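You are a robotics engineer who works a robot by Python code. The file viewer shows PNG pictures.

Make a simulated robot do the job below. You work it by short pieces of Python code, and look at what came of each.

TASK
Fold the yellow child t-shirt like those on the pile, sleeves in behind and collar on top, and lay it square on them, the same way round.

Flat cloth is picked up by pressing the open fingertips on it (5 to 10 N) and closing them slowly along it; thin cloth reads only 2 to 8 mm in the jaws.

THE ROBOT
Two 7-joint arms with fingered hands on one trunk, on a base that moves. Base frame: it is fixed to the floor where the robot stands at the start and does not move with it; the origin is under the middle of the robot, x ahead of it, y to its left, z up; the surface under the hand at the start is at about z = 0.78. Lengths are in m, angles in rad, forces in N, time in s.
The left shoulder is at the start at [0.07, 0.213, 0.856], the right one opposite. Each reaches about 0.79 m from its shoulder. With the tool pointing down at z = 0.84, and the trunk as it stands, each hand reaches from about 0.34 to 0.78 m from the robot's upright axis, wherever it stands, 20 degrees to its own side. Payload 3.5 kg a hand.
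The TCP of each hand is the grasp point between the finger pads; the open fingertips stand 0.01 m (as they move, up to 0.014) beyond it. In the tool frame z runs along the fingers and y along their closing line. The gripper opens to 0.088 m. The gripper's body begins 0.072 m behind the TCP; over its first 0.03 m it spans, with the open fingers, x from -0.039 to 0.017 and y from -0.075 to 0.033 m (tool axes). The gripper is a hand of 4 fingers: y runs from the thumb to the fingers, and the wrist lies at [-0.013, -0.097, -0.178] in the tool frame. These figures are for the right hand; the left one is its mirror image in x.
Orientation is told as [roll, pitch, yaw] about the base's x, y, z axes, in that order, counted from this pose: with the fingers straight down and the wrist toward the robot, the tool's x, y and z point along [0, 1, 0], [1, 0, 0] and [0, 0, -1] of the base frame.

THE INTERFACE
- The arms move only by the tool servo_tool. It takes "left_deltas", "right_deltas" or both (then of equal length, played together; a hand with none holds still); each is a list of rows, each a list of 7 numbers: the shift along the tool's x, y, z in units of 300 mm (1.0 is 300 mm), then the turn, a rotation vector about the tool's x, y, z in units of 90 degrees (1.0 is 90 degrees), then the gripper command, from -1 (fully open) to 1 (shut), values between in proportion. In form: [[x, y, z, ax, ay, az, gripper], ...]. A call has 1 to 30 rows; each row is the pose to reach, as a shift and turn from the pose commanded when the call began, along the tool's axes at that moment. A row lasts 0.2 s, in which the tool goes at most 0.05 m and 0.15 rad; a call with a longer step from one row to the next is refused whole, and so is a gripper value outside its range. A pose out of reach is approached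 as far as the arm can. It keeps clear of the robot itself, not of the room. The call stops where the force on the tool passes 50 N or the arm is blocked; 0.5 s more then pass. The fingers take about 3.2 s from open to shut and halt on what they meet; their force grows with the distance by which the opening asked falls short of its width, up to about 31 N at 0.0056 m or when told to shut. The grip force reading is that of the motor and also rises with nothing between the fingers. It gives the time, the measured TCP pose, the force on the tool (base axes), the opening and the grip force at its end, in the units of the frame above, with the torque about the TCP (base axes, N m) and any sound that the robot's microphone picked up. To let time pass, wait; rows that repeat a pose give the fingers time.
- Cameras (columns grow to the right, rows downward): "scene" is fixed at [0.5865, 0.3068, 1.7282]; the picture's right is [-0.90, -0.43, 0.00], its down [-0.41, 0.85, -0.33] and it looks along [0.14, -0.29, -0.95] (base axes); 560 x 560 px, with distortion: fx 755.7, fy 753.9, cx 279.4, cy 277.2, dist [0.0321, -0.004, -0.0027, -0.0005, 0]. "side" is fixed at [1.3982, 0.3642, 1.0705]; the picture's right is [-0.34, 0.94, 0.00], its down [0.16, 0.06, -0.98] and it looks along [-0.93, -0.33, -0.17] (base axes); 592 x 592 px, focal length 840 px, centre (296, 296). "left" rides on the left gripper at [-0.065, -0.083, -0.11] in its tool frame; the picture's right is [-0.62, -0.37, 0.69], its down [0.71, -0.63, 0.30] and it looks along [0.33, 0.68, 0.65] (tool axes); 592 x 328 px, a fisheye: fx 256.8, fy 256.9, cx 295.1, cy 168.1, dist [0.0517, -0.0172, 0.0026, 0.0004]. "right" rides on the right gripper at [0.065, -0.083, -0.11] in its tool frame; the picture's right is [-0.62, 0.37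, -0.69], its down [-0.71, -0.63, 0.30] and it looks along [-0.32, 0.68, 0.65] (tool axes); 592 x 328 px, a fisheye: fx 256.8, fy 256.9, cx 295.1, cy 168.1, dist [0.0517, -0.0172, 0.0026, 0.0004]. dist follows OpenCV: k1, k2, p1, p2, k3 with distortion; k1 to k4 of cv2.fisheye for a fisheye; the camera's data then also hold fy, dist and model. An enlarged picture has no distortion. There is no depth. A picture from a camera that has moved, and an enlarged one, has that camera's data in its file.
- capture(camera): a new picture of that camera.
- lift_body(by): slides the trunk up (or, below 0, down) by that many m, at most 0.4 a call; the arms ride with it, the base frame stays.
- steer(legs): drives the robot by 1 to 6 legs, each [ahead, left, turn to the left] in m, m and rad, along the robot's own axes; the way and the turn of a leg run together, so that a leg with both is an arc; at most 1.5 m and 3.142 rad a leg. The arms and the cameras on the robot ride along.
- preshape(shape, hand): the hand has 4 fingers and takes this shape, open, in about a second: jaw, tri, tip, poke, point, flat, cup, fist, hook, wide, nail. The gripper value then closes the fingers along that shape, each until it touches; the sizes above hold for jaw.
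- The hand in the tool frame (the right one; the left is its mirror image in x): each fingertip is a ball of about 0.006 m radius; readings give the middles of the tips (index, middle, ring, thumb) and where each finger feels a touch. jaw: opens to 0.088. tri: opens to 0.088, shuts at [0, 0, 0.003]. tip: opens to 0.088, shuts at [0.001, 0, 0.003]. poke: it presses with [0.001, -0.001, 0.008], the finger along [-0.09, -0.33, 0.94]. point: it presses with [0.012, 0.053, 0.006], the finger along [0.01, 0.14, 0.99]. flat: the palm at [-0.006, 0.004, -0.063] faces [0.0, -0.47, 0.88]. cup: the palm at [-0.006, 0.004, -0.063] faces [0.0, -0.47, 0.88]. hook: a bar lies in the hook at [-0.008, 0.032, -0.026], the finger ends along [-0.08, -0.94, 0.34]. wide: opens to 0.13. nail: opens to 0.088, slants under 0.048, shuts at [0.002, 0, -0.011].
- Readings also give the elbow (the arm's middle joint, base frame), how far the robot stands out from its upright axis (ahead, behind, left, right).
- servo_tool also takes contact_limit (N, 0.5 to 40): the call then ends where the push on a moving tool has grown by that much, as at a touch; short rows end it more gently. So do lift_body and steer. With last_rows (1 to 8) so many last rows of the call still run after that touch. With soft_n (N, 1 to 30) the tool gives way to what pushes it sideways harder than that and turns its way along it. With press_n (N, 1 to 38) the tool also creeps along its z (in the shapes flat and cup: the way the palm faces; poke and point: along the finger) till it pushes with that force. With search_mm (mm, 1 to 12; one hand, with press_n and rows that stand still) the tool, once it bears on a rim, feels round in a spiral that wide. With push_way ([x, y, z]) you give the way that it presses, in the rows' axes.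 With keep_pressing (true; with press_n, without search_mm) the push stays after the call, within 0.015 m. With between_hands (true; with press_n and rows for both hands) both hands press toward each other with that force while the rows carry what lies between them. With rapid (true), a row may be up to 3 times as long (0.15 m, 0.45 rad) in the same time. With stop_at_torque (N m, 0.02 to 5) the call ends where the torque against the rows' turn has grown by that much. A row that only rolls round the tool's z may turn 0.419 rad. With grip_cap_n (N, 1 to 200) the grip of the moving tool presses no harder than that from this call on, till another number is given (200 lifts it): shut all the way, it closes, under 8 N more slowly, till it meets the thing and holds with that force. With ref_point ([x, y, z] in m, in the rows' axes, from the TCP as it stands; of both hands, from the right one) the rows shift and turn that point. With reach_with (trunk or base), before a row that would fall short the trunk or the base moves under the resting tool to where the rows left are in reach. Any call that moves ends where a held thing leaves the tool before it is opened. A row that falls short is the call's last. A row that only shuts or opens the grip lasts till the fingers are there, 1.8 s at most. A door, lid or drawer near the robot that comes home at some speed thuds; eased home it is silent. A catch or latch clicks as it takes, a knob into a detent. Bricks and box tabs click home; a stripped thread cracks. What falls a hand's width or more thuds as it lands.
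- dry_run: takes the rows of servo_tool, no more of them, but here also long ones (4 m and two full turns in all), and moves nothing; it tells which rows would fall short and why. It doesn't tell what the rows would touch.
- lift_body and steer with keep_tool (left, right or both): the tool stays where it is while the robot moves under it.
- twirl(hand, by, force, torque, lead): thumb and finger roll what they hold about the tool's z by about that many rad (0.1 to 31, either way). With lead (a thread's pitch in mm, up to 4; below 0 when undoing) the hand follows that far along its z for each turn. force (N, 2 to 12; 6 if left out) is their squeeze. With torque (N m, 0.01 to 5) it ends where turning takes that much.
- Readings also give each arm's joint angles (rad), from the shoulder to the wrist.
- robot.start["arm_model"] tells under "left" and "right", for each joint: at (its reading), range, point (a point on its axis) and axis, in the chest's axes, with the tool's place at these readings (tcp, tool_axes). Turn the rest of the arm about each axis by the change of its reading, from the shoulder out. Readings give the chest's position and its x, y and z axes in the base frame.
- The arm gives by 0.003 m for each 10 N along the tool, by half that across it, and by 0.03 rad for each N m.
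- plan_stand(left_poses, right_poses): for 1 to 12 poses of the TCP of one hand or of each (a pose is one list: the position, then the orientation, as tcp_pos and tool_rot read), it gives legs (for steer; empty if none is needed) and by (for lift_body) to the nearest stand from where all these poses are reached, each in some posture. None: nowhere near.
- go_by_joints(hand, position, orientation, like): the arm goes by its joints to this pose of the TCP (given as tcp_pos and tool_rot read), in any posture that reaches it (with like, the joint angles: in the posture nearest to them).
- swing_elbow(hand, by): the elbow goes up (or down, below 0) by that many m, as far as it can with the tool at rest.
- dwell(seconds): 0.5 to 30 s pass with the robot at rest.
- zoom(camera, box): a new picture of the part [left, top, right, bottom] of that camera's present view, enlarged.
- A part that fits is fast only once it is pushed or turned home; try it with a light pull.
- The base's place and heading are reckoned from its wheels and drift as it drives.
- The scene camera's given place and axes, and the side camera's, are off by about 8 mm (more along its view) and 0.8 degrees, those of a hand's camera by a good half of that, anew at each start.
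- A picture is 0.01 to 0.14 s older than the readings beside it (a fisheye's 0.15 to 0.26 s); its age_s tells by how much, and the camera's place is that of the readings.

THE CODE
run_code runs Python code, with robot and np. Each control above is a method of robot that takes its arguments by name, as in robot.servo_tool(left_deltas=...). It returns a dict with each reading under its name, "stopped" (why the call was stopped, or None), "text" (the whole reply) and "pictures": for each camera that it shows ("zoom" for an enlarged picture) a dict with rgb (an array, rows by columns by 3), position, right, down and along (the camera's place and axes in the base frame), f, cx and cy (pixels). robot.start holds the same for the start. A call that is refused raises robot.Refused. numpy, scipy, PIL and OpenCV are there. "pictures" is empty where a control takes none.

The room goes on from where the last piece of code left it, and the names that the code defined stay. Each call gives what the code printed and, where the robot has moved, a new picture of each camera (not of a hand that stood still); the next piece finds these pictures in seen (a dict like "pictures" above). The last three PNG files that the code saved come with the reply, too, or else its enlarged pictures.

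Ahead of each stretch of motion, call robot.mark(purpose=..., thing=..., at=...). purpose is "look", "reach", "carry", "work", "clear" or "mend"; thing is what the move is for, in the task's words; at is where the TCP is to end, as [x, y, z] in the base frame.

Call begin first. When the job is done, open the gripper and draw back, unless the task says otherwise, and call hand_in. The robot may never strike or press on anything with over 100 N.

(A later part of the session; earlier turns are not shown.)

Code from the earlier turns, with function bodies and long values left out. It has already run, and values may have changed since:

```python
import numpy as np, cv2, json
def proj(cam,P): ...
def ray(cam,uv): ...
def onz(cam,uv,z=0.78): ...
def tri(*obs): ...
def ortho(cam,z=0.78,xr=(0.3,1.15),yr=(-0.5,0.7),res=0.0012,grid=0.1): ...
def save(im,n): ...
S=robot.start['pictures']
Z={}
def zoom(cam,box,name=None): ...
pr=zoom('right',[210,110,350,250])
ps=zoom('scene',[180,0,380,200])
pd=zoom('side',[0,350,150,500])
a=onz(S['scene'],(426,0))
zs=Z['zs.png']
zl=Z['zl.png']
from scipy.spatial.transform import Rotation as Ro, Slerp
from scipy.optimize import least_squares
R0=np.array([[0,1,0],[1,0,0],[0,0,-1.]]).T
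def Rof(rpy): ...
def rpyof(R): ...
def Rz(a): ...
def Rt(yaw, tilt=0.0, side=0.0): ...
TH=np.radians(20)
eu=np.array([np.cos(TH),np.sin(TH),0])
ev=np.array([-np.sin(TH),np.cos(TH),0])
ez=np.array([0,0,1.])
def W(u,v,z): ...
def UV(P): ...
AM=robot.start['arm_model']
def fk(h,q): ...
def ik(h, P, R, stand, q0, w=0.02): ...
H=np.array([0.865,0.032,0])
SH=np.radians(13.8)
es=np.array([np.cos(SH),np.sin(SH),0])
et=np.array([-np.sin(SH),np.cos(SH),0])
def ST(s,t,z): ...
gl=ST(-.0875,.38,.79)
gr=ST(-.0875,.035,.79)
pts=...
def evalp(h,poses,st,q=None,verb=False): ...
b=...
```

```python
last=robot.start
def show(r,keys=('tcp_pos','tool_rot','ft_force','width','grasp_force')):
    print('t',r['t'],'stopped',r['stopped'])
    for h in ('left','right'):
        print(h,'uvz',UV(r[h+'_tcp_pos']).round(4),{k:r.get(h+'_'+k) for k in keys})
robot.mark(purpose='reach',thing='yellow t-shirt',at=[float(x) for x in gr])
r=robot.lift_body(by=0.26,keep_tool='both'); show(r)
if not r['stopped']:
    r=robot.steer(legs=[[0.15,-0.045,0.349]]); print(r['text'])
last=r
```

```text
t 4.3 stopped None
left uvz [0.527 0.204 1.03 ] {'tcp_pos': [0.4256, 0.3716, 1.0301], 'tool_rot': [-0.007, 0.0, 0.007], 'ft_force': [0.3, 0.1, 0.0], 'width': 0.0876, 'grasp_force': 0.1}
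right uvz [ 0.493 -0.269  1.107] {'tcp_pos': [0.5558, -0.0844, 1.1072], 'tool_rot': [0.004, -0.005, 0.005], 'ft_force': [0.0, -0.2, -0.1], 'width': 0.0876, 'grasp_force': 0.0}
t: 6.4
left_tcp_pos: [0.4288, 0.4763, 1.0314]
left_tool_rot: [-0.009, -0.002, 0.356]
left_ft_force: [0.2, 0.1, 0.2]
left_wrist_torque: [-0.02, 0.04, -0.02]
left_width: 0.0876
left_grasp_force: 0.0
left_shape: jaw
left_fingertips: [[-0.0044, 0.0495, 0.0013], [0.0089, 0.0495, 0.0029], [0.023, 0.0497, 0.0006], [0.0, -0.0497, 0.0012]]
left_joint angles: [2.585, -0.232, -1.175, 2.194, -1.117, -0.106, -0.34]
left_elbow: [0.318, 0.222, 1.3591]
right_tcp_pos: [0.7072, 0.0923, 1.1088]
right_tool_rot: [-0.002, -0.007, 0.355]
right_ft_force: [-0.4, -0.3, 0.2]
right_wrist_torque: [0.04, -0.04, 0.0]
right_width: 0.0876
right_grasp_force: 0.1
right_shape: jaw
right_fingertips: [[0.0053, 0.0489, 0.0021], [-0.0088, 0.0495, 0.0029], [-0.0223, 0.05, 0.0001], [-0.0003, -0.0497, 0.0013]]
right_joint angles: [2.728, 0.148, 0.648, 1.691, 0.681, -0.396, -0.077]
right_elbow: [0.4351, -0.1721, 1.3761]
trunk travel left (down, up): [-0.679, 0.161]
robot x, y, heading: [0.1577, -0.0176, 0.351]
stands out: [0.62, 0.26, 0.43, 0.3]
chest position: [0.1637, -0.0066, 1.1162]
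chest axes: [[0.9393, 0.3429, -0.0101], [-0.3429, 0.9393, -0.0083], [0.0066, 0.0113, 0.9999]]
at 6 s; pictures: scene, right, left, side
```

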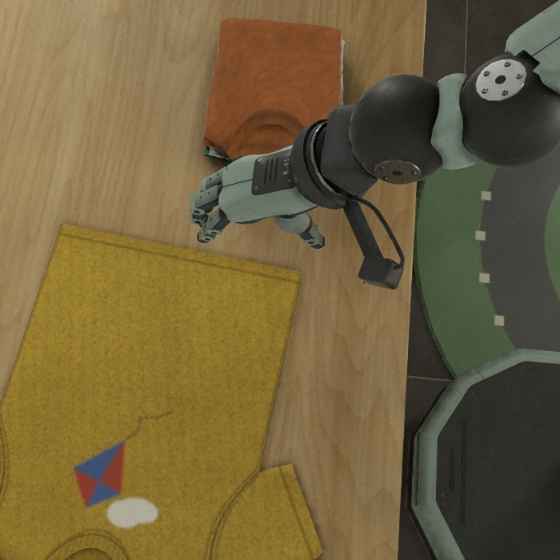

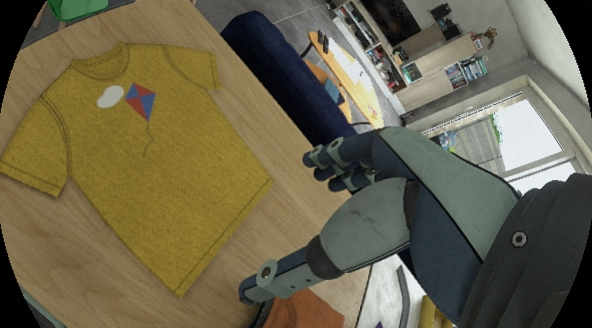

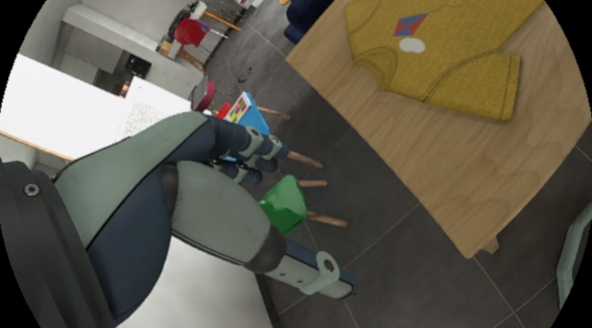

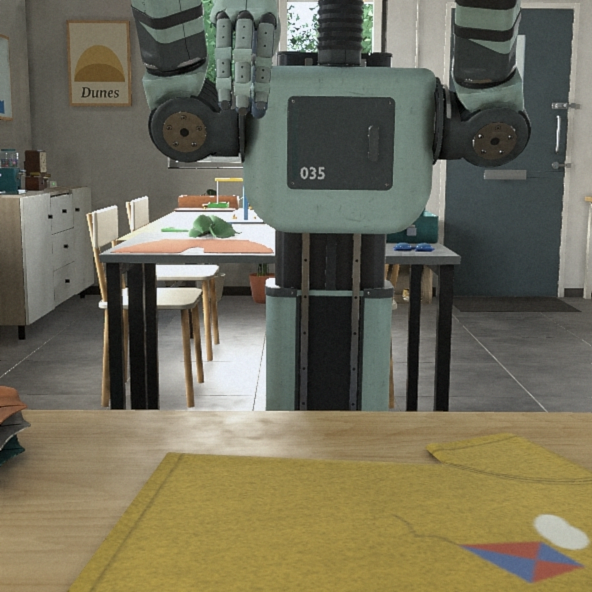

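```python
def orthoT(cam,z=0.782,ur=(0.48,1.15),vr=(-0.68,0.3),res=0.001,grid=0.05,marks=()):
    us=np.arange(ur[1],ur[0],-res); vs=np.arange(vr[1],vr[0],-res)
    U,V=np.meshgrid(us,vs,indexing='ij')
    uv=proj(cam,U[...,None]*eu+V[...,None]*ev+z*ez).astype(np.float32)
    im=cv2.remap(np.ascontiguousarray(cam['rgb']),uv[...,0],uv[...,1],cv2.INTER_CUBIC)
    if grid:
        ov=im.copy()
        for x in np.arange(np.ceil(ur[0]/grid)*grid,ur[1],grid):
            r=int(round((ur[1]-x)/res)); cv2.line(ov,(0,r),(im.shape[1],r),(255,255,255),1)
            for I in (im,ov): cv2.putText(I,'%.2f'%x,(2,r-2),0,0.38,(255,255,255),1)
        for y in np.arange(np.ceil(vr[0]/grid)*grid,vr[1],grid):
            c=int(round((vr[1]-y)/res)); cv2.line(ov,(c,0),(c,im.shape[0]),(255,255,255),1)
            for I in (im,ov): cv2.putText(I,'%.2f'%y,(c+2,12),0,0.38,(255,255,255),1)
        im=cv2.addWeighted(ov,0.25,im,0.75,0)
    for P in marks:
        q=UV(P); cv2.circle(im,(int((vr[1]-q[1])/res),int((ur[1]-q[0])/res)),4,(255,0,255),-1)
    return im
mk=[gl,gr,ST(0,0,0),ST(0,.39,0),ST(-.165,0,0),ST(.165,0,0),ST(0,.452,0)]
save(orthoT(seen['right'],marks=mk),'o1.png'); save(orthoT(seen['left'],marks=mk),'o2.png'); save(orthoT(S['scene'],marks=mk),'o3.png')
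P1=dict(seen)
```

```text
at 6 s; pictures: o1.png, o2.png, o3.png
```

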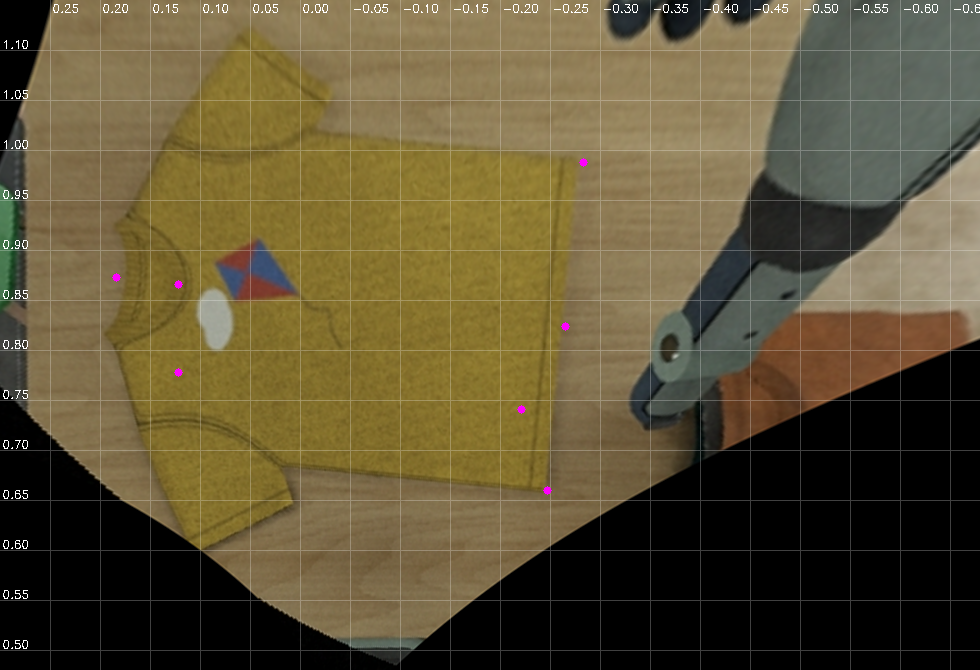

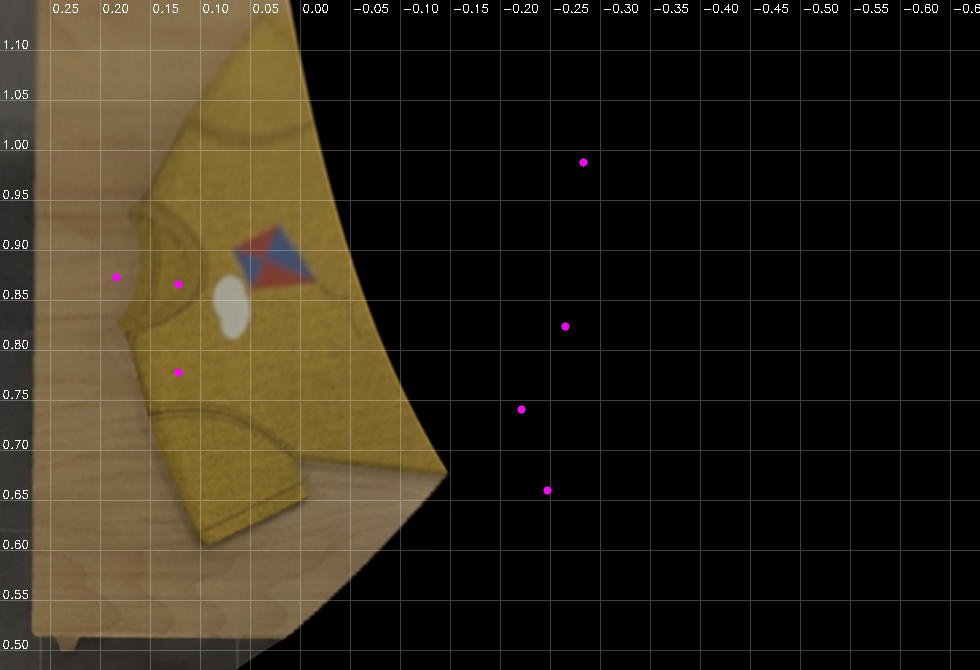

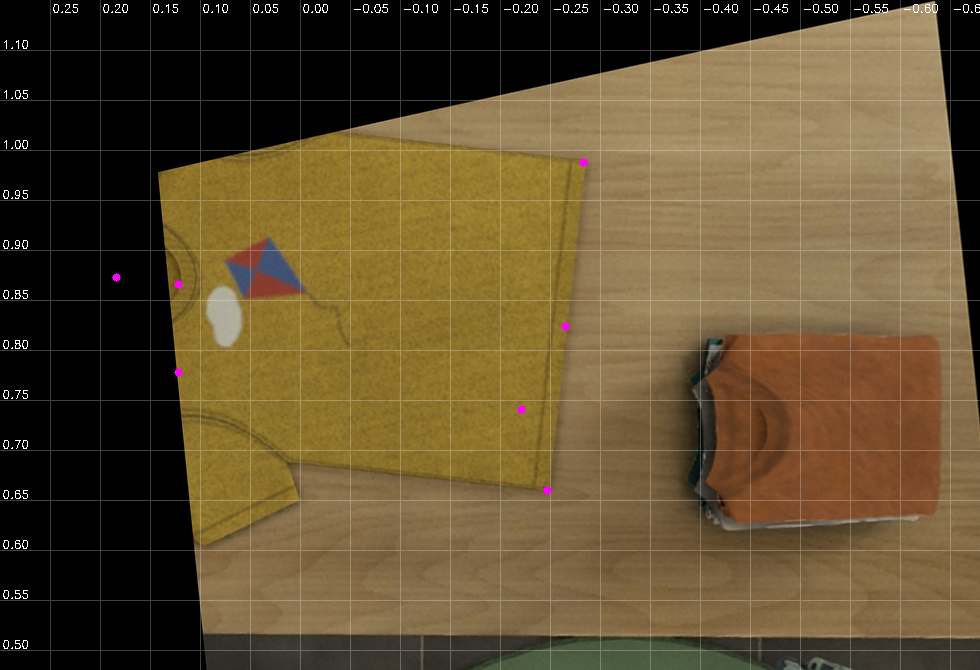

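```python
cmd={h:[np.array(last[h+'_tcp_pos']),Rof(last[h+'_tool_rot']),-1.0] for h in ('left','right')}
def G(w): return float(np.clip(1-w/0.044,-1,1))
def rows_of(h,poses):
    P0,Rr,_=cmd[h]; out=[]
    for P,R,g in poses:
        out.append([float(x) for x in np.r_[Rr.T@(P-P0)/0.3,Ro.from_matrix(Rr.T@R).as_rotvec()/(np.pi/2),g]])
    return out
def interp(h,wps,n,ease=True,ts=None):
    from scipy.interpolate import PchipInterpolator
    al=[tuple(cmd[h])]+list(wps)
    Ps=np.array([a[0] for a in al]); 
    if ts is None:
        d=np.r_[0,np.cumsum(np.linalg.norm(np.diff(Ps,axis=0),axis=1)+1e-4)]; ts=d/d[-1]
    x=np.arange(1,n+1)/n
    if ease: x=0.5*x+0.5*(0.5-0.5*np.cos(np.pi*x))
    x=np.clip(x,0,1)
    Pp=PchipInterpolator(ts,Ps)(x); Rr=Slerp(ts,Ro.from_matrix([a[1] for a in al]))(x).as_matrix(); gg=np.interp(x,ts,[a[2] for a in al])
    return list(zip(Pp,Rr,gg))
def play(L=None,Rr=None,dry=False,**kw):
    global last
    a={}
    if L is not None: a['left_deltas']=rows_of('left',L)
    if Rr is not None: a['right_deltas']=rows_of('right',Rr)
    if dry:
        t=robot.dry_run(**a)['text']; print(t); return t
    r=robot.servo_tool(**a,**kw); last=r
    for h,p in (('left',L),('right',Rr)):
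        if p is None: continue
        if r['stopped'] or 'press_n' in kw or np.linalg.norm(np.array(r[h+'_tcp_pos'])-p[-1][0])>0.006:
            cmd[h]=[np.array(r[h+'_tcp_pos']),Rof(r[h+'_tool_rot']),p[-1][2]]
        else: cmd[h]=[np.array(p[-1][0]),p[-1][1],p[-1][2]]
    return r
def at(P): return [round(float(x),4) for x in P]
gl=ST(-.0875,.382,.835); gr=ST(-.0875,.04,.835)
L=interp('left',[(gl+np.array([-.04,.015,.06]),Rt(15),G(.075)),(gl,Rt(13.8),G(.072))],14)
Rr=interp('right',[(gr+np.array([-.01,.005,.06]),Rt(15),G(.075)),(gr,Rt(13.8),G(.072))],14)
t=play(L,Rr,dry=True)
```

```text
every row is in reach
left fingertips at the last pose, as now bent (base frame): [[0.738, 0.388, 0.833], [0.735, 0.402, 0.832], [0.732, 0.415, 0.835], [0.64, 0.369, 0.834]]
right fingertips at the last pose, as now bent (base frame): [[0.816, 0.065, 0.832], [0.82, 0.052, 0.831], [0.824, 0.038, 0.834], [0.721, 0.037, 0.833]]
at 6 s; pictures: scene, side
```

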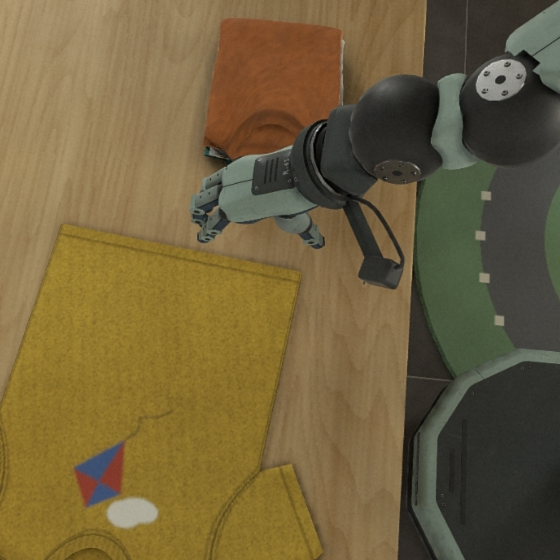

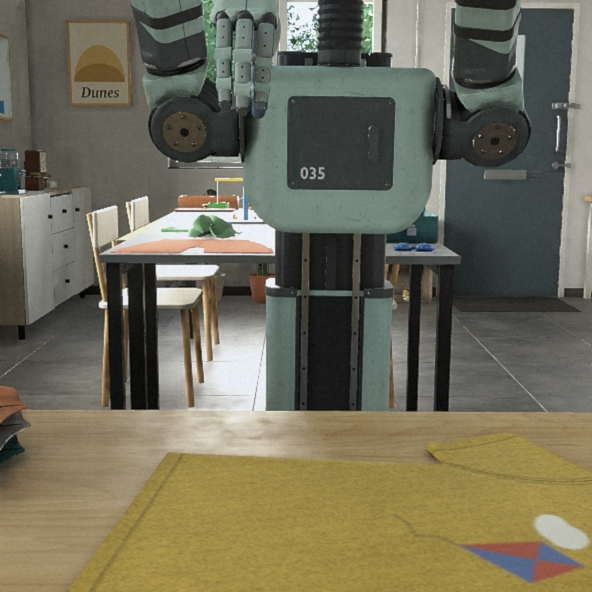

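```python
robot.mark(purpose='reach',thing='yellow t-shirt',at=at(ST(-.0875,.04,.79)))
r=play(L,Rr); print(r['text'])
```

```text
t: 10.4
left_tcp_pos: [0.6899, 0.3825, 0.8343]
left_tool_rot: [0.002, -0.004, 0.239]
left_ft_force: [0.3, -0.1, 0.2]
left_wrist_torque: [0.01, 0.04, 0.0]
left_width: 0.0701
left_grasp_force: 0.0
left_shape: jaw
left_fingertips: [[-0.0051, 0.0422, 0.0035], [0.0089, 0.0413, 0.0023], [0.0234, 0.0434, 0.0002], [-0.0022, -0.0425, 0.0028]]
left_joint angles: [2.066, -0.236, -0.339, 1.475, -0.356, 0.082, 0.169]
left_elbow: [0.42, 0.241, 1.2291]
right_tcp_pos: [0.7699, 0.0491, 0.8338]
right_tool_rot: [0.002, 0.004, 0.244]
right_ft_force: [0.2, -0.2, 0.3]
right_wrist_torque: [0.01, 0.05, 0.0]
right_width: 0.0706
right_grasp_force: 0.1
right_shape: jaw
right_fingertips: [[0.0051, 0.0422, 0.003], [-0.0094, 0.0418, 0.0033], [-0.0231, 0.0422, 0.0003], [-0.0002, -0.0424, 0.0019]]
right_joint angles: [2.108, 0.148, 0.429, 1.656, 0.475, 0.197, -0.014]
right_elbow: [0.555, -0.1341, 1.2429]
left joints allow a turn about the tool's z of: [1.047, -0.524]
right joints allow a turn about the tool's z of: [1.222, -2.094]
trunk travel left (down, up): [-0.679, 0.161]
robot x, y, heading: [0.1577, -0.0176, 0.351]
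stands out: [0.7, 0.26, 0.28, 0.3]
chest position: [0.1653, -0.0072, 1.1163]
chest axes: [[0.9393, 0.3429, -0.0114], [-0.343, 0.9393, -0.0073], [0.0082, 0.0107, 0.9999]]
at 10 s; pictures: scene, right, left, side
```

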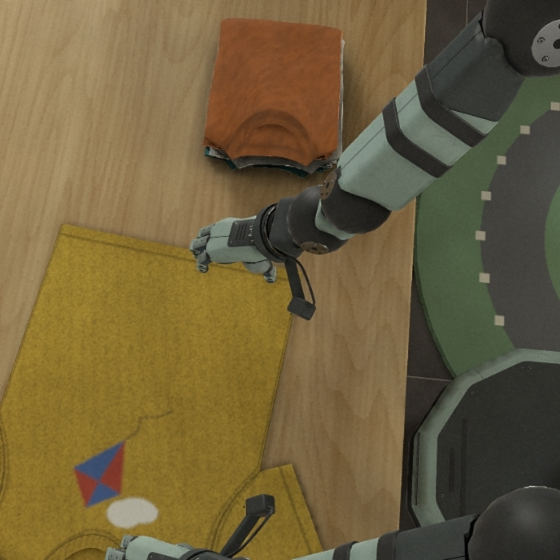

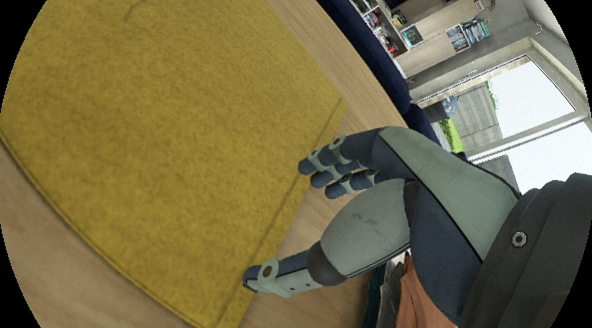

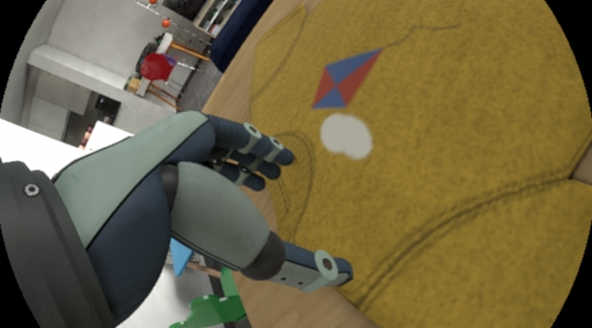

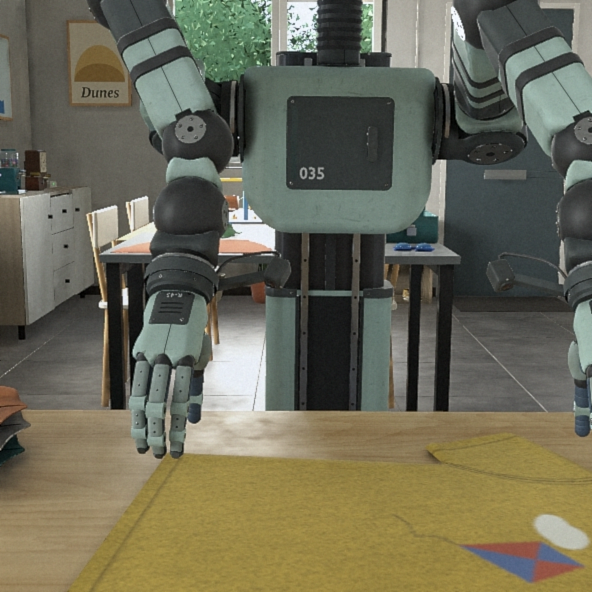

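```python
def tips(h,r=None):
    r=r or last; return np.array(r[h+'_tcp_pos'])+np.array(r[h+'_fingertips'])@Rof(r[h+'_tool_rot']).T
save(orthoT(seen['right'],ur=(.62,1.02),vr=(-.35,0.05),res=.0006,marks=list(tips('right'))+[last['right_tcp_pos']]),'o1.png')
save(orthoT(seen['left'],ur=(.58,.98),vr=(-.15,0.25),res=.0006,marks=list(tips('left'))+[last['left_tcp_pos']]),'o2.png')
im=seen['scene']['rgb'].copy()
for h in ('left','right'):
    for p in proj(seen['scene'],tips(h)): cv2.circle(im,(int(round(p[0])),int(round(p[1]))),1,(255,0,0),-1)
im2=seen['side']['rgb'].copy()
for h in ('left','right'):
    for p in proj(seen['side'],tips(h)): cv2.circle(im2,(int(round(p[0])),int(round(p[1]))),1,(255,0,0),-1)
save(np.hstack([cv2.resize(im[200:320,170:290],None,fx=4,fy=4),cv2.resize(im2[370:490,110:230],None,fx=4,fy=4)]),'o3.png')
P2=dict(seen)
```

```text
at 10 s; pictures: o1.png, o2.png, o3.png
```

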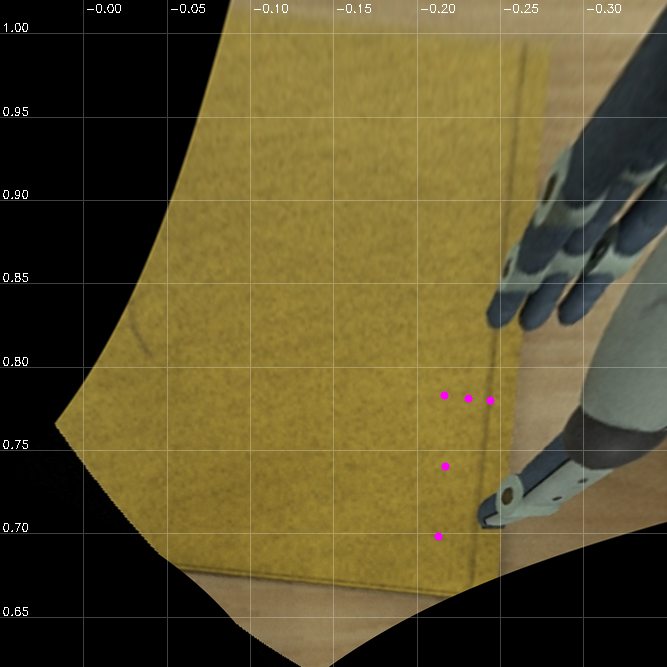

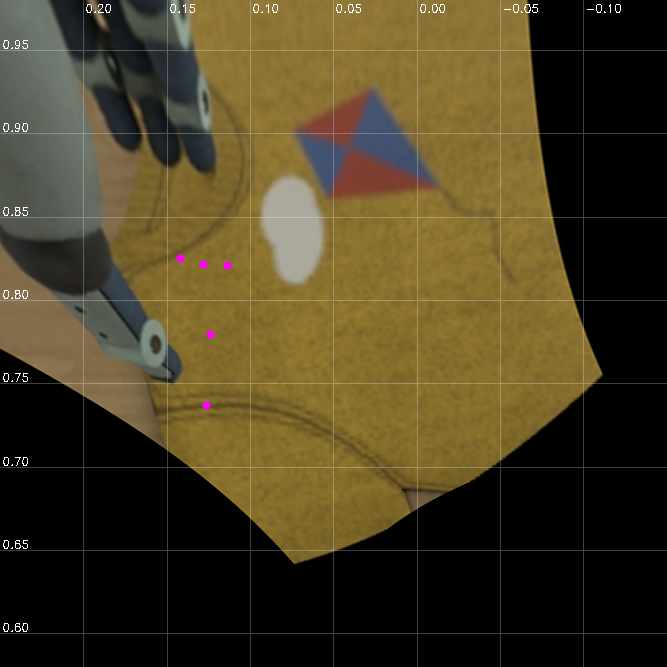

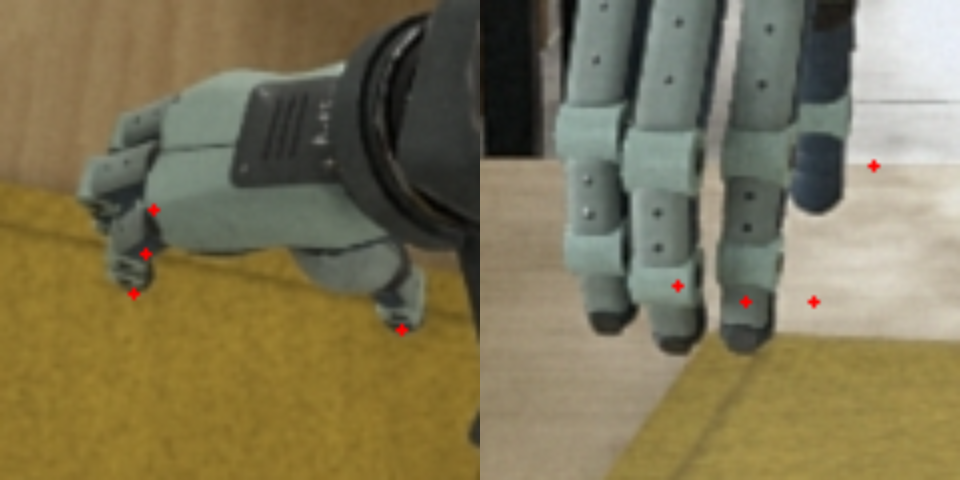

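```python
gl=ST(-.0875,.382,.803); gr=ST(-.0875,.04,.803)
r=play(interp('left',[(gl,Rt(13.8),G(.072))],4),interp('right',[(gr,Rt(13.8),G(.072))],4),contact_limit=4); show(r)
def hold(h,n,g=None):
    P,R,g0=cmd[h]; gs=np.full(n,g0) if g is None else np.linspace(g0,g,n+1)[1:]
    return [(P,R,float(x)) for x in gs]
r=play(hold('left',8),hold('right',8),press_n=7); print(r['text'])
```

```text
t 12.8 stopped None
left uvz [0.777 0.122 0.803] {'tcp_pos': [0.6888, 0.3808, 0.8033], 'tool_rot': [0.002, -0.004, 0.239], 'ft_force': [0.2, 0.0, 0.1], 'width': 0.0701, 'grasp_force': 0.0}
right uvz [ 0.74  -0.217  0.802] {'tcp_pos': [0.7699, 0.049, 0.8021], 'tool_rot': [0.002, 0.004, 0.244], 'ft_force': [0.3, -0.4, 0.4], 'width': 0.0706, 'grasp_force': 0.1}
t: 14.9
left_tcp_pos: [0.69, 0.381, 0.7905]
left_tool_rot: [0.003, -0.01, 0.241]
left_ft_force: [0.3, -0.5, 8.5]
left_mean force: [0.15, -0.07, 3.35]
left_wrist_torque: [0.02, 0.01, 0.03]
left_width: 0.0742
left_grasp_force: 3.1
left_shape: jaw
left_fingertips: [[-0.0051, 0.0422, 0.0035], [0.0088, 0.0411, 0.0026], [0.0234, 0.0434, 0.0002], [0.0001, -0.0435, 0.0027]]
left_joint angles: [1.943, -0.22, -0.325, 1.405, -0.309, 0.138, 0.169]
left_elbow: [0.4311, 0.2491, 1.1952]
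right_tcp_pos: [0.7702, 0.0492, 0.7915]
right_tool_rot: [0.003, -0.005, 0.242]
right_ft_force: [-0.8, -0.5, 9.1]
right_mean force: [-0.12, -0.3, 3.81]
right_wrist_torque: [-0.03, -0.04, 0.0]
right_width: 0.0734
right_grasp_force: 0.0
right_shape: jaw
right_fingertips: [[0.0051, 0.0422, 0.003], [-0.0094, 0.0418, 0.0033], [-0.0231, 0.0422, 0.0003], [-0.0002, -0.0435, 0.0037]]
right_joint angles: [1.986, 0.124, 0.407, 1.587, 0.435, 0.262, -0.016]
right_elbow: [0.5672, -0.1231, 1.21]
left joints allow a turn about the tool's z of: [0.873, -1.571]
right joints allow a turn about the tool's z of: [1.222, -1.92]
trunk travel left (down, up): [-0.679, 0.161]
robot x, y, heading: [0.1577, -0.0176, 0.351]
stands out: [0.7, 0.26, 0.28, 0.29]
chest position: [0.1627, -0.0083, 1.1166]
chest axes: [[0.9393, 0.3429, -0.0087], [-0.3429, 0.9393, -0.0072], [0.0058, 0.0097, 0.9999]]
at 15 s; pictures: scene, right, left, side
```

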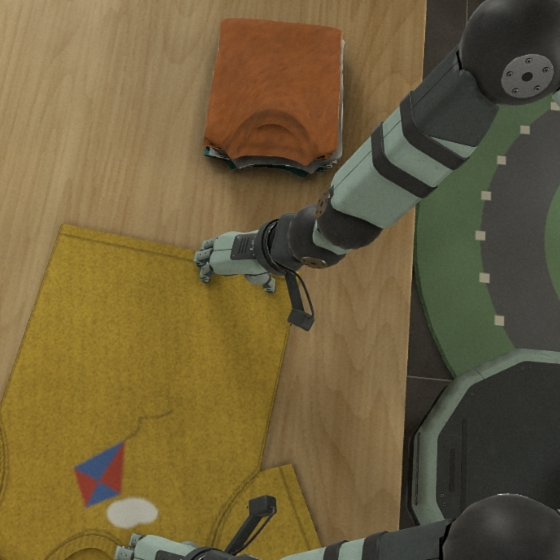

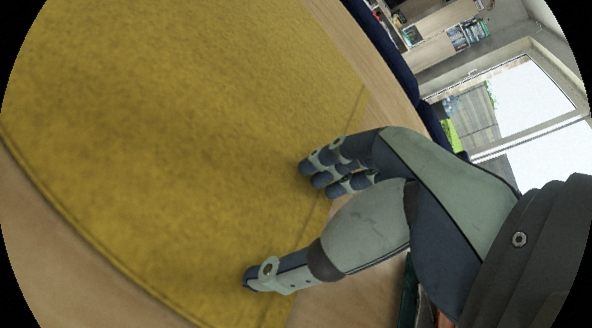

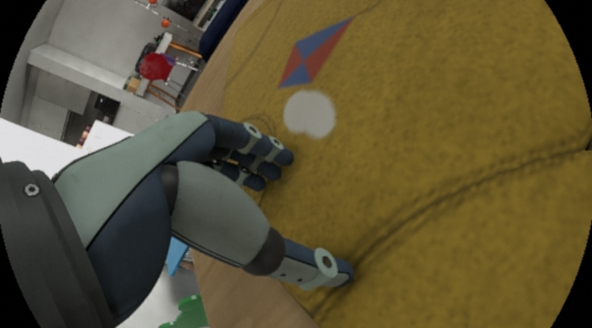

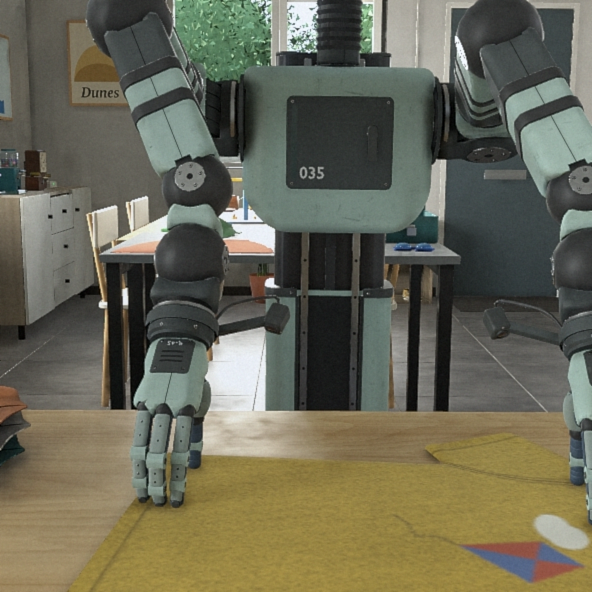

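```python
robot.mark(purpose='work',thing='yellow t-shirt',at=at(cmd['right'][0]))
L=hold('left',20,1.0); Rr=hold('right',20,1.0)
r=play(L+[L[-1]]*3,Rr+[Rr[-1]]*3,press_n=7); print(r['text'])
zoom('side',[90,400,260,570],'z1.png'); zoom('right',[190,130,370,310],'z2.png'); zoom('left',[220,120,400,300],'z3.png')
```

```text
t: 28.2
left_tcp_pos: [0.6901, 0.3813, 0.7904]
left_tool_rot: [0.002, -0.012, 0.239]
left_ft_force: [0.7, 0.3, 7.9]
left_mean force: [0.36, -0.07, 6.62]
left_wrist_torque: [0.02, -0.08, 0.02]
left_width: 0.0053
left_grasp_force: 31.4
left_shape: jaw
left_fingertips: [[-0.0047, 0.0089, 0.0029], [0.0086, 0.0084, 0.0029], [0.0229, 0.0044, 0.0011], [-0.0022, -0.0048, 0.0007]]
left_joint angles: [1.944, -0.218, -0.323, 1.408, -0.309, 0.143, 0.168]
left_elbow: [0.4311, 0.2488, 1.1959]
right_tcp_pos: [0.7707, 0.0489, 0.7911]
right_tool_rot: [0.003, -0.007, 0.245]
right_ft_force: [-0.3, -0.7, 6.8]
right_mean force: [0.11, 0.12, 6.58]
right_wrist_torque: [0.01, -0.05, -0.02]
right_width: 0.0038
right_grasp_force: 30.6
right_shape: jaw
right_fingertips: [[0.006, 0.0069, 0.0031], [-0.0098, 0.0077, 0.0015], [-0.023, 0.0042, 0.0008], [0.0012, -0.0025, 0.0009]]
right_joint angles: [1.986, 0.126, 0.403, 1.59, 0.431, 0.265, -0.016]
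right_elbow: [0.5672, -0.1231, 1.21]
left joints allow a turn about the tool's z of: [0.873, -1.571]
right joints allow a turn about the tool's z of: [1.222, -1.92]
trunk travel left (down, up): [-0.679, 0.161]
robot x, y, heading: [0.1577, -0.0176, 0.351]
stands out: [0.68, 0.26, 0.28, 0.29]
chest position: [0.1632, -0.008, 1.1163]
chest axes: [[0.9393, 0.3429, -0.0093], [-0.343, 0.9393, -0.0073], [0.0063, 0.01, 0.9999]]
at 28 s; pictures: scene, right, left, side, z1.png, z2.png, z3.png
```

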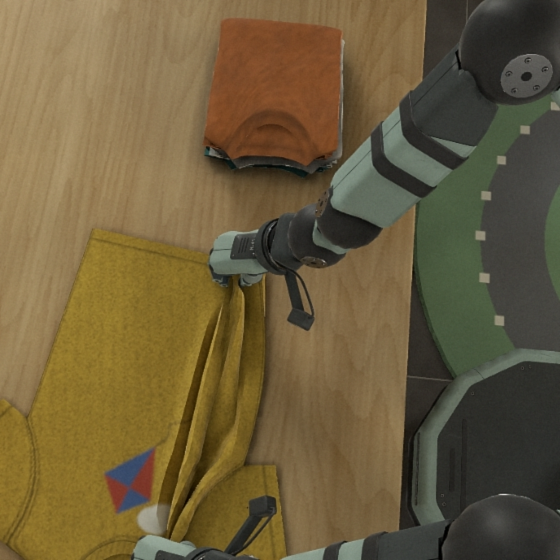

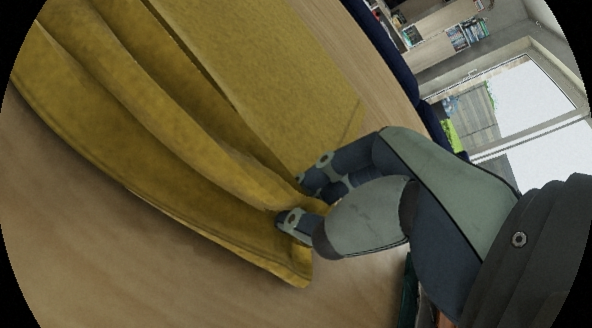

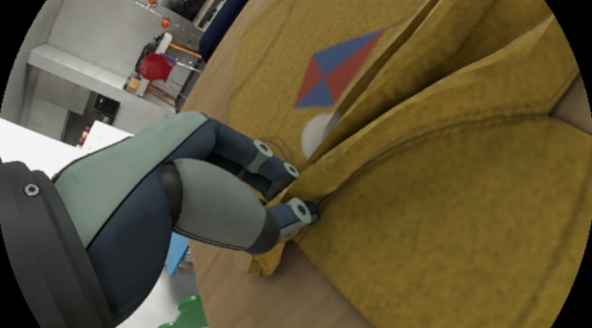

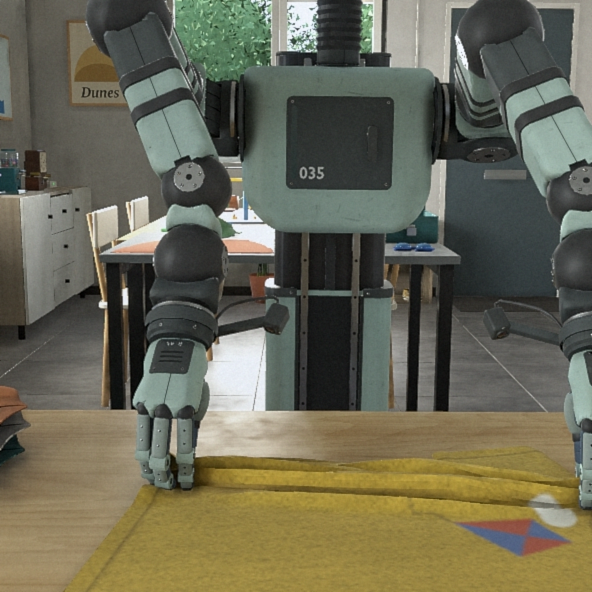

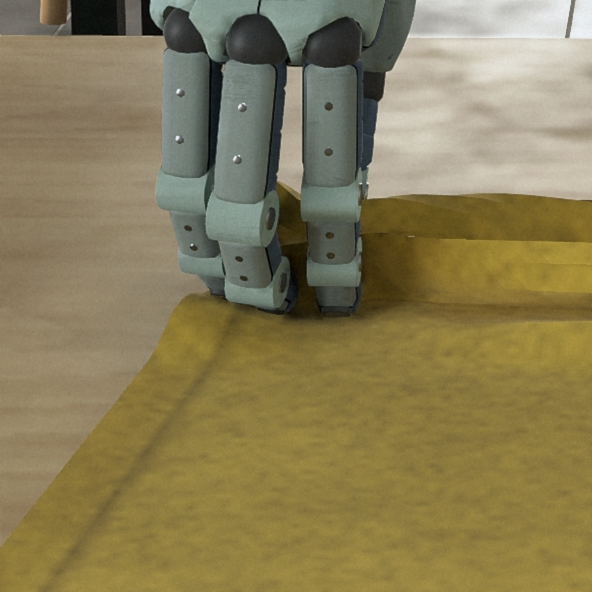

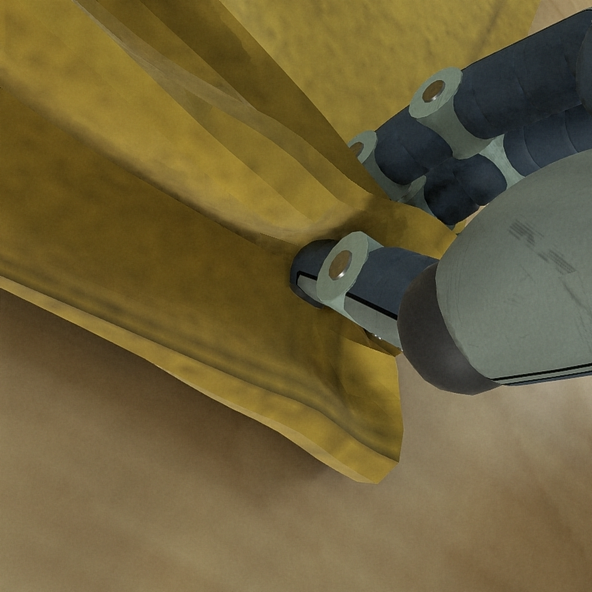

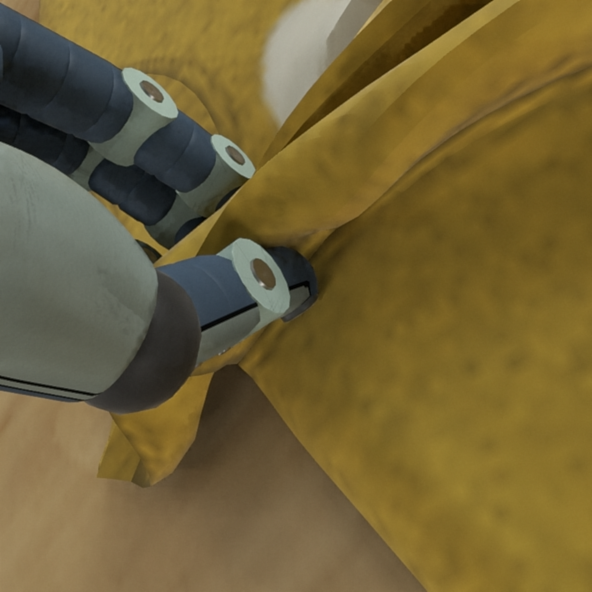

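```python
def pair(u,v,z,yaw=20,tilt=0,sep=0.344,g=1.0):
    c=W(u,v,z); d=Rz(np.radians(yaw))@np.array([0,1.,0])
    return (c+d*sep/2,Rt(yaw,tilt),g),(c-d*sep/2,Rt(yaw,tilt),g)
def mv(wps,n,dry=False,ease=True,**kw):
    return play(interp('left',[w[0] for w in wps],n,ease),interp('right',[w[1] for w in wps],n,ease),dry=dry,**kw)
c=UV((cmd['left'][0]+cmd['right'][0])/2); print(c)
w=[pair(c[0],c[1],.82,13.8),pair(c[0]-.02,c[1]-.005,.93,16,sep=.345)]
robot.mark(purpose='work',thing='yellow t-shirt',at=at(w[-1][1][0]))
r=mv(w,10); show(r)
```

```text
[ 0.76  -0.048  0.791]
t 30.9 stopped None
left uvz [0.752 0.119 0.925] {'tcp_pos': [0.666, 0.3692, 0.9254], 'tool_rot': [0.004, 0.012, 0.286], 'ft_force': [0.3, -0.1, -0.4], 'width': 0.0046, 'grasp_force': 31.7}
right uvz [ 0.728 -0.224  0.926] {'tcp_pos': [0.7611, 0.0385, 0.9259], 'tool_rot': [-0.003, 0.007, 0.271], 'ft_force': [-0.1, 0.2, -0.1], 'width': 0.0019, 'grasp_force': 31.1}
at 31 s; pictures: scene, right, left, side
```

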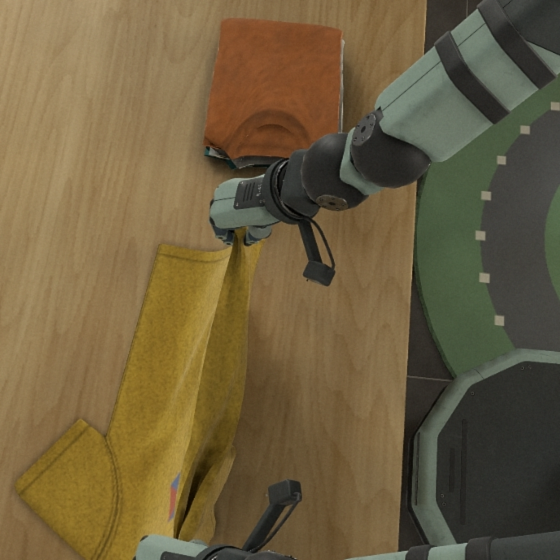

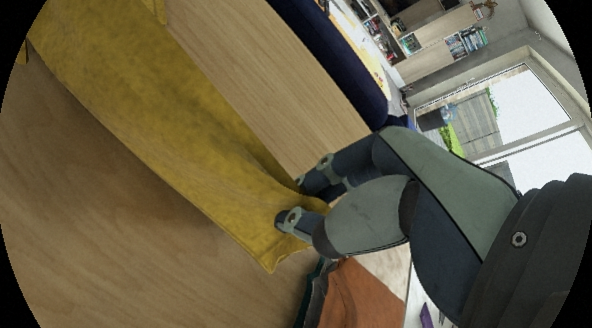

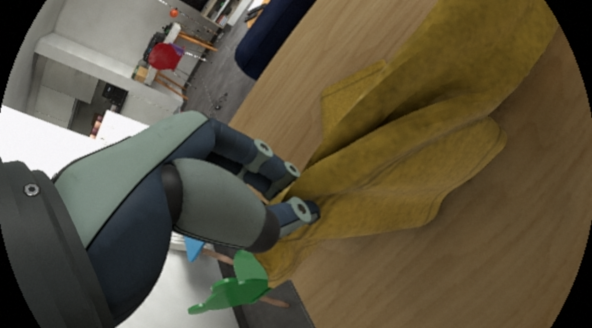

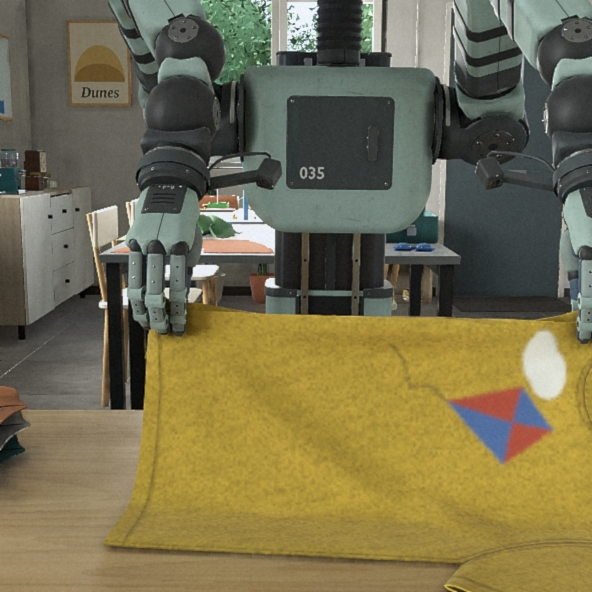

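```python
zoom('right',[150,100,380,328],'z1.png'); zoom('left',[230,0,560,328],'z2.png'); zoom('scene',[80,380,260,560],'z3.png')
print(last['text'])
```

```text
t: 30.9
left_tcp_pos: [0.666, 0.3692, 0.9254]
left_tool_rot: [0.004, 0.012, 0.286]
left_ft_force: [0.3, -0.1, -0.4]
left_wrist_torque: [-0.04, 0.0, -0.04]
left_width: 0.0046
left_grasp_force: 31.7
left_shape: jaw
left_fingertips: [[-0.0048, 0.01, 0.0028], [0.0086, 0.0084, 0.0029], [0.0229, 0.0051, 0.0001], [-0.0022, -0.0048, 0.0007]]
left_joint angles: [2.379, -0.204, -0.208, 1.674, -0.267, -0.056, 0.126]
left_elbow: [0.3752, 0.2297, 1.306]
right_tcp_pos: [0.7611, 0.0385, 0.9259]
right_tool_rot: [-0.003, 0.007, 0.271]
right_ft_force: [-0.1, 0.2, -0.1]
right_wrist_torque: [0.03, 0.01, 0.02]
right_width: 0.0019
right_grasp_force: 31.1
right_shape: jaw
right_fingertips: [[0.0054, 0.0069, 0.0027], [-0.009, 0.0079, 0.0034], [-0.0231, 0.0021, 0.0], [0.0012, -0.0025, 0.0009]]
right_joint angles: [2.368, 0.201, 0.442, 1.777, 0.511, 0.042, -0.042]
right_elbow: [0.5199, -0.1629, 1.306]
left joints allow a turn about the tool's z of: [1.571, -0.175]
right joints allow a turn about the tool's z of: [1.396, -2.269]
trunk travel left (down, up): [-0.679, 0.161]
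robot x, y, heading: [0.1577, -0.0176, 0.351]
stands out: [0.66, 0.26, 0.28, 0.32]
chest position: [0.1652, -0.0071, 1.1167]
chest axes: [[0.9393, 0.3429, -0.0114], [-0.343, 0.9393, -0.0072], [0.0082, 0.0107, 0.9999]]
at 31 s; pictures: z1.png, z2.png, z3.png
```

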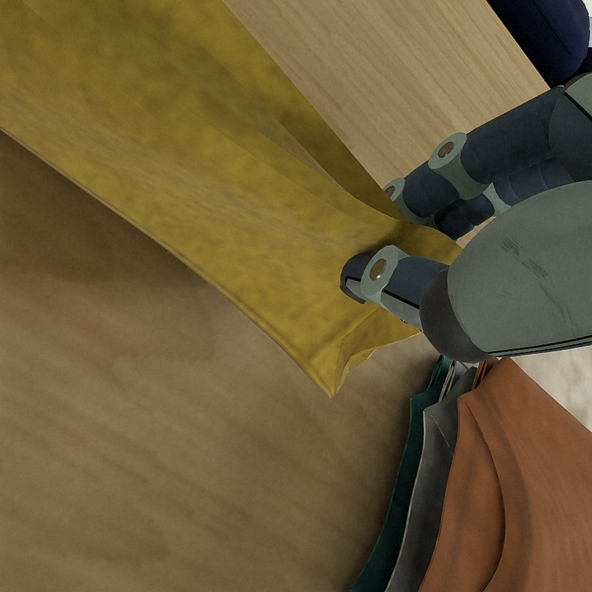

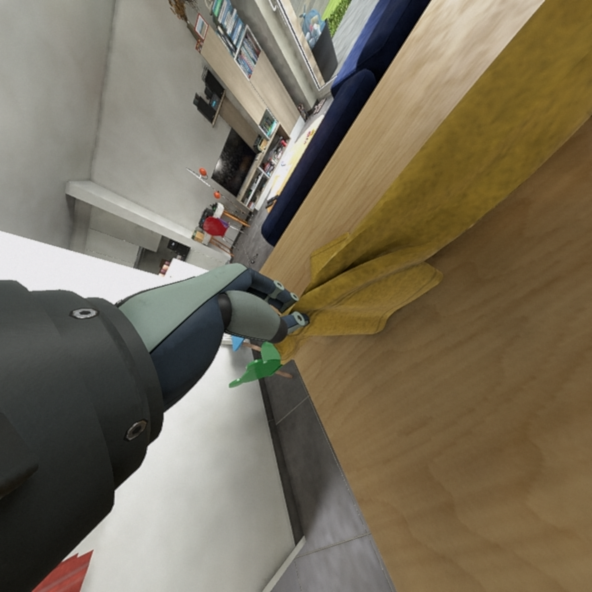

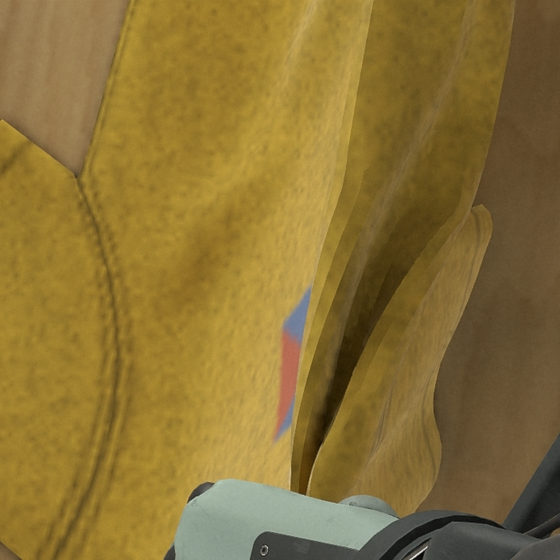

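```python
w=[pair(.70,-.068,1.03,18,5,sep=.345),pair(.635,-.085,1.105,20,10,sep=.345)]
t=mv(w,14,dry=True)
if 'every row is in reach' in t:
    robot.mark(purpose='work',thing='yellow t-shirt',at=at(w[-1][1][0]))
    r=mv(w,14); show(r); print(r['left_joint angles'],r['right_joint angles'])
```

```text
every row is in reach
left fingertips at the last pose, as now bent (base frame): [[0.58, 0.299, 1.1], [0.575, 0.31, 1.1], [0.566, 0.323, 1.102], [0.565, 0.296, 1.1]]
right fingertips at the last pose, as now bent (base frame): [[0.69, -0.017, 1.099], [0.696, -0.03, 1.1], [0.695, -0.045, 1.102], [0.681, -0.024, 1.1]]
t 34.9 stopped None
left uvz [0.637 0.086 1.101] {'tcp_pos': [0.5692, 0.2985, 1.1015], 'tool_rot': [0.002, -0.159, 0.353], 'ft_force': [0.1, -0.1, 0.0], 'width': 0.0046, 'grasp_force': 30.9}
right uvz [ 0.636 -0.256  1.101] {'tcp_pos': [0.6858, -0.0232, 1.1008], 'tool_rot': [0.0, -0.164, 0.346], 'ft_force': [0.2, 0.0, -0.3], 'width': 0.0019, 'grasp_force': 30.3}
[2.988, 0.297, 0.531, 2.133, 0.607, -0.124, 0.005] [2.988, 0.483, 0.506, 2.162, 0.684, -0.082, -0.14]
at 35 s; pictures: scene, right, left, side
```

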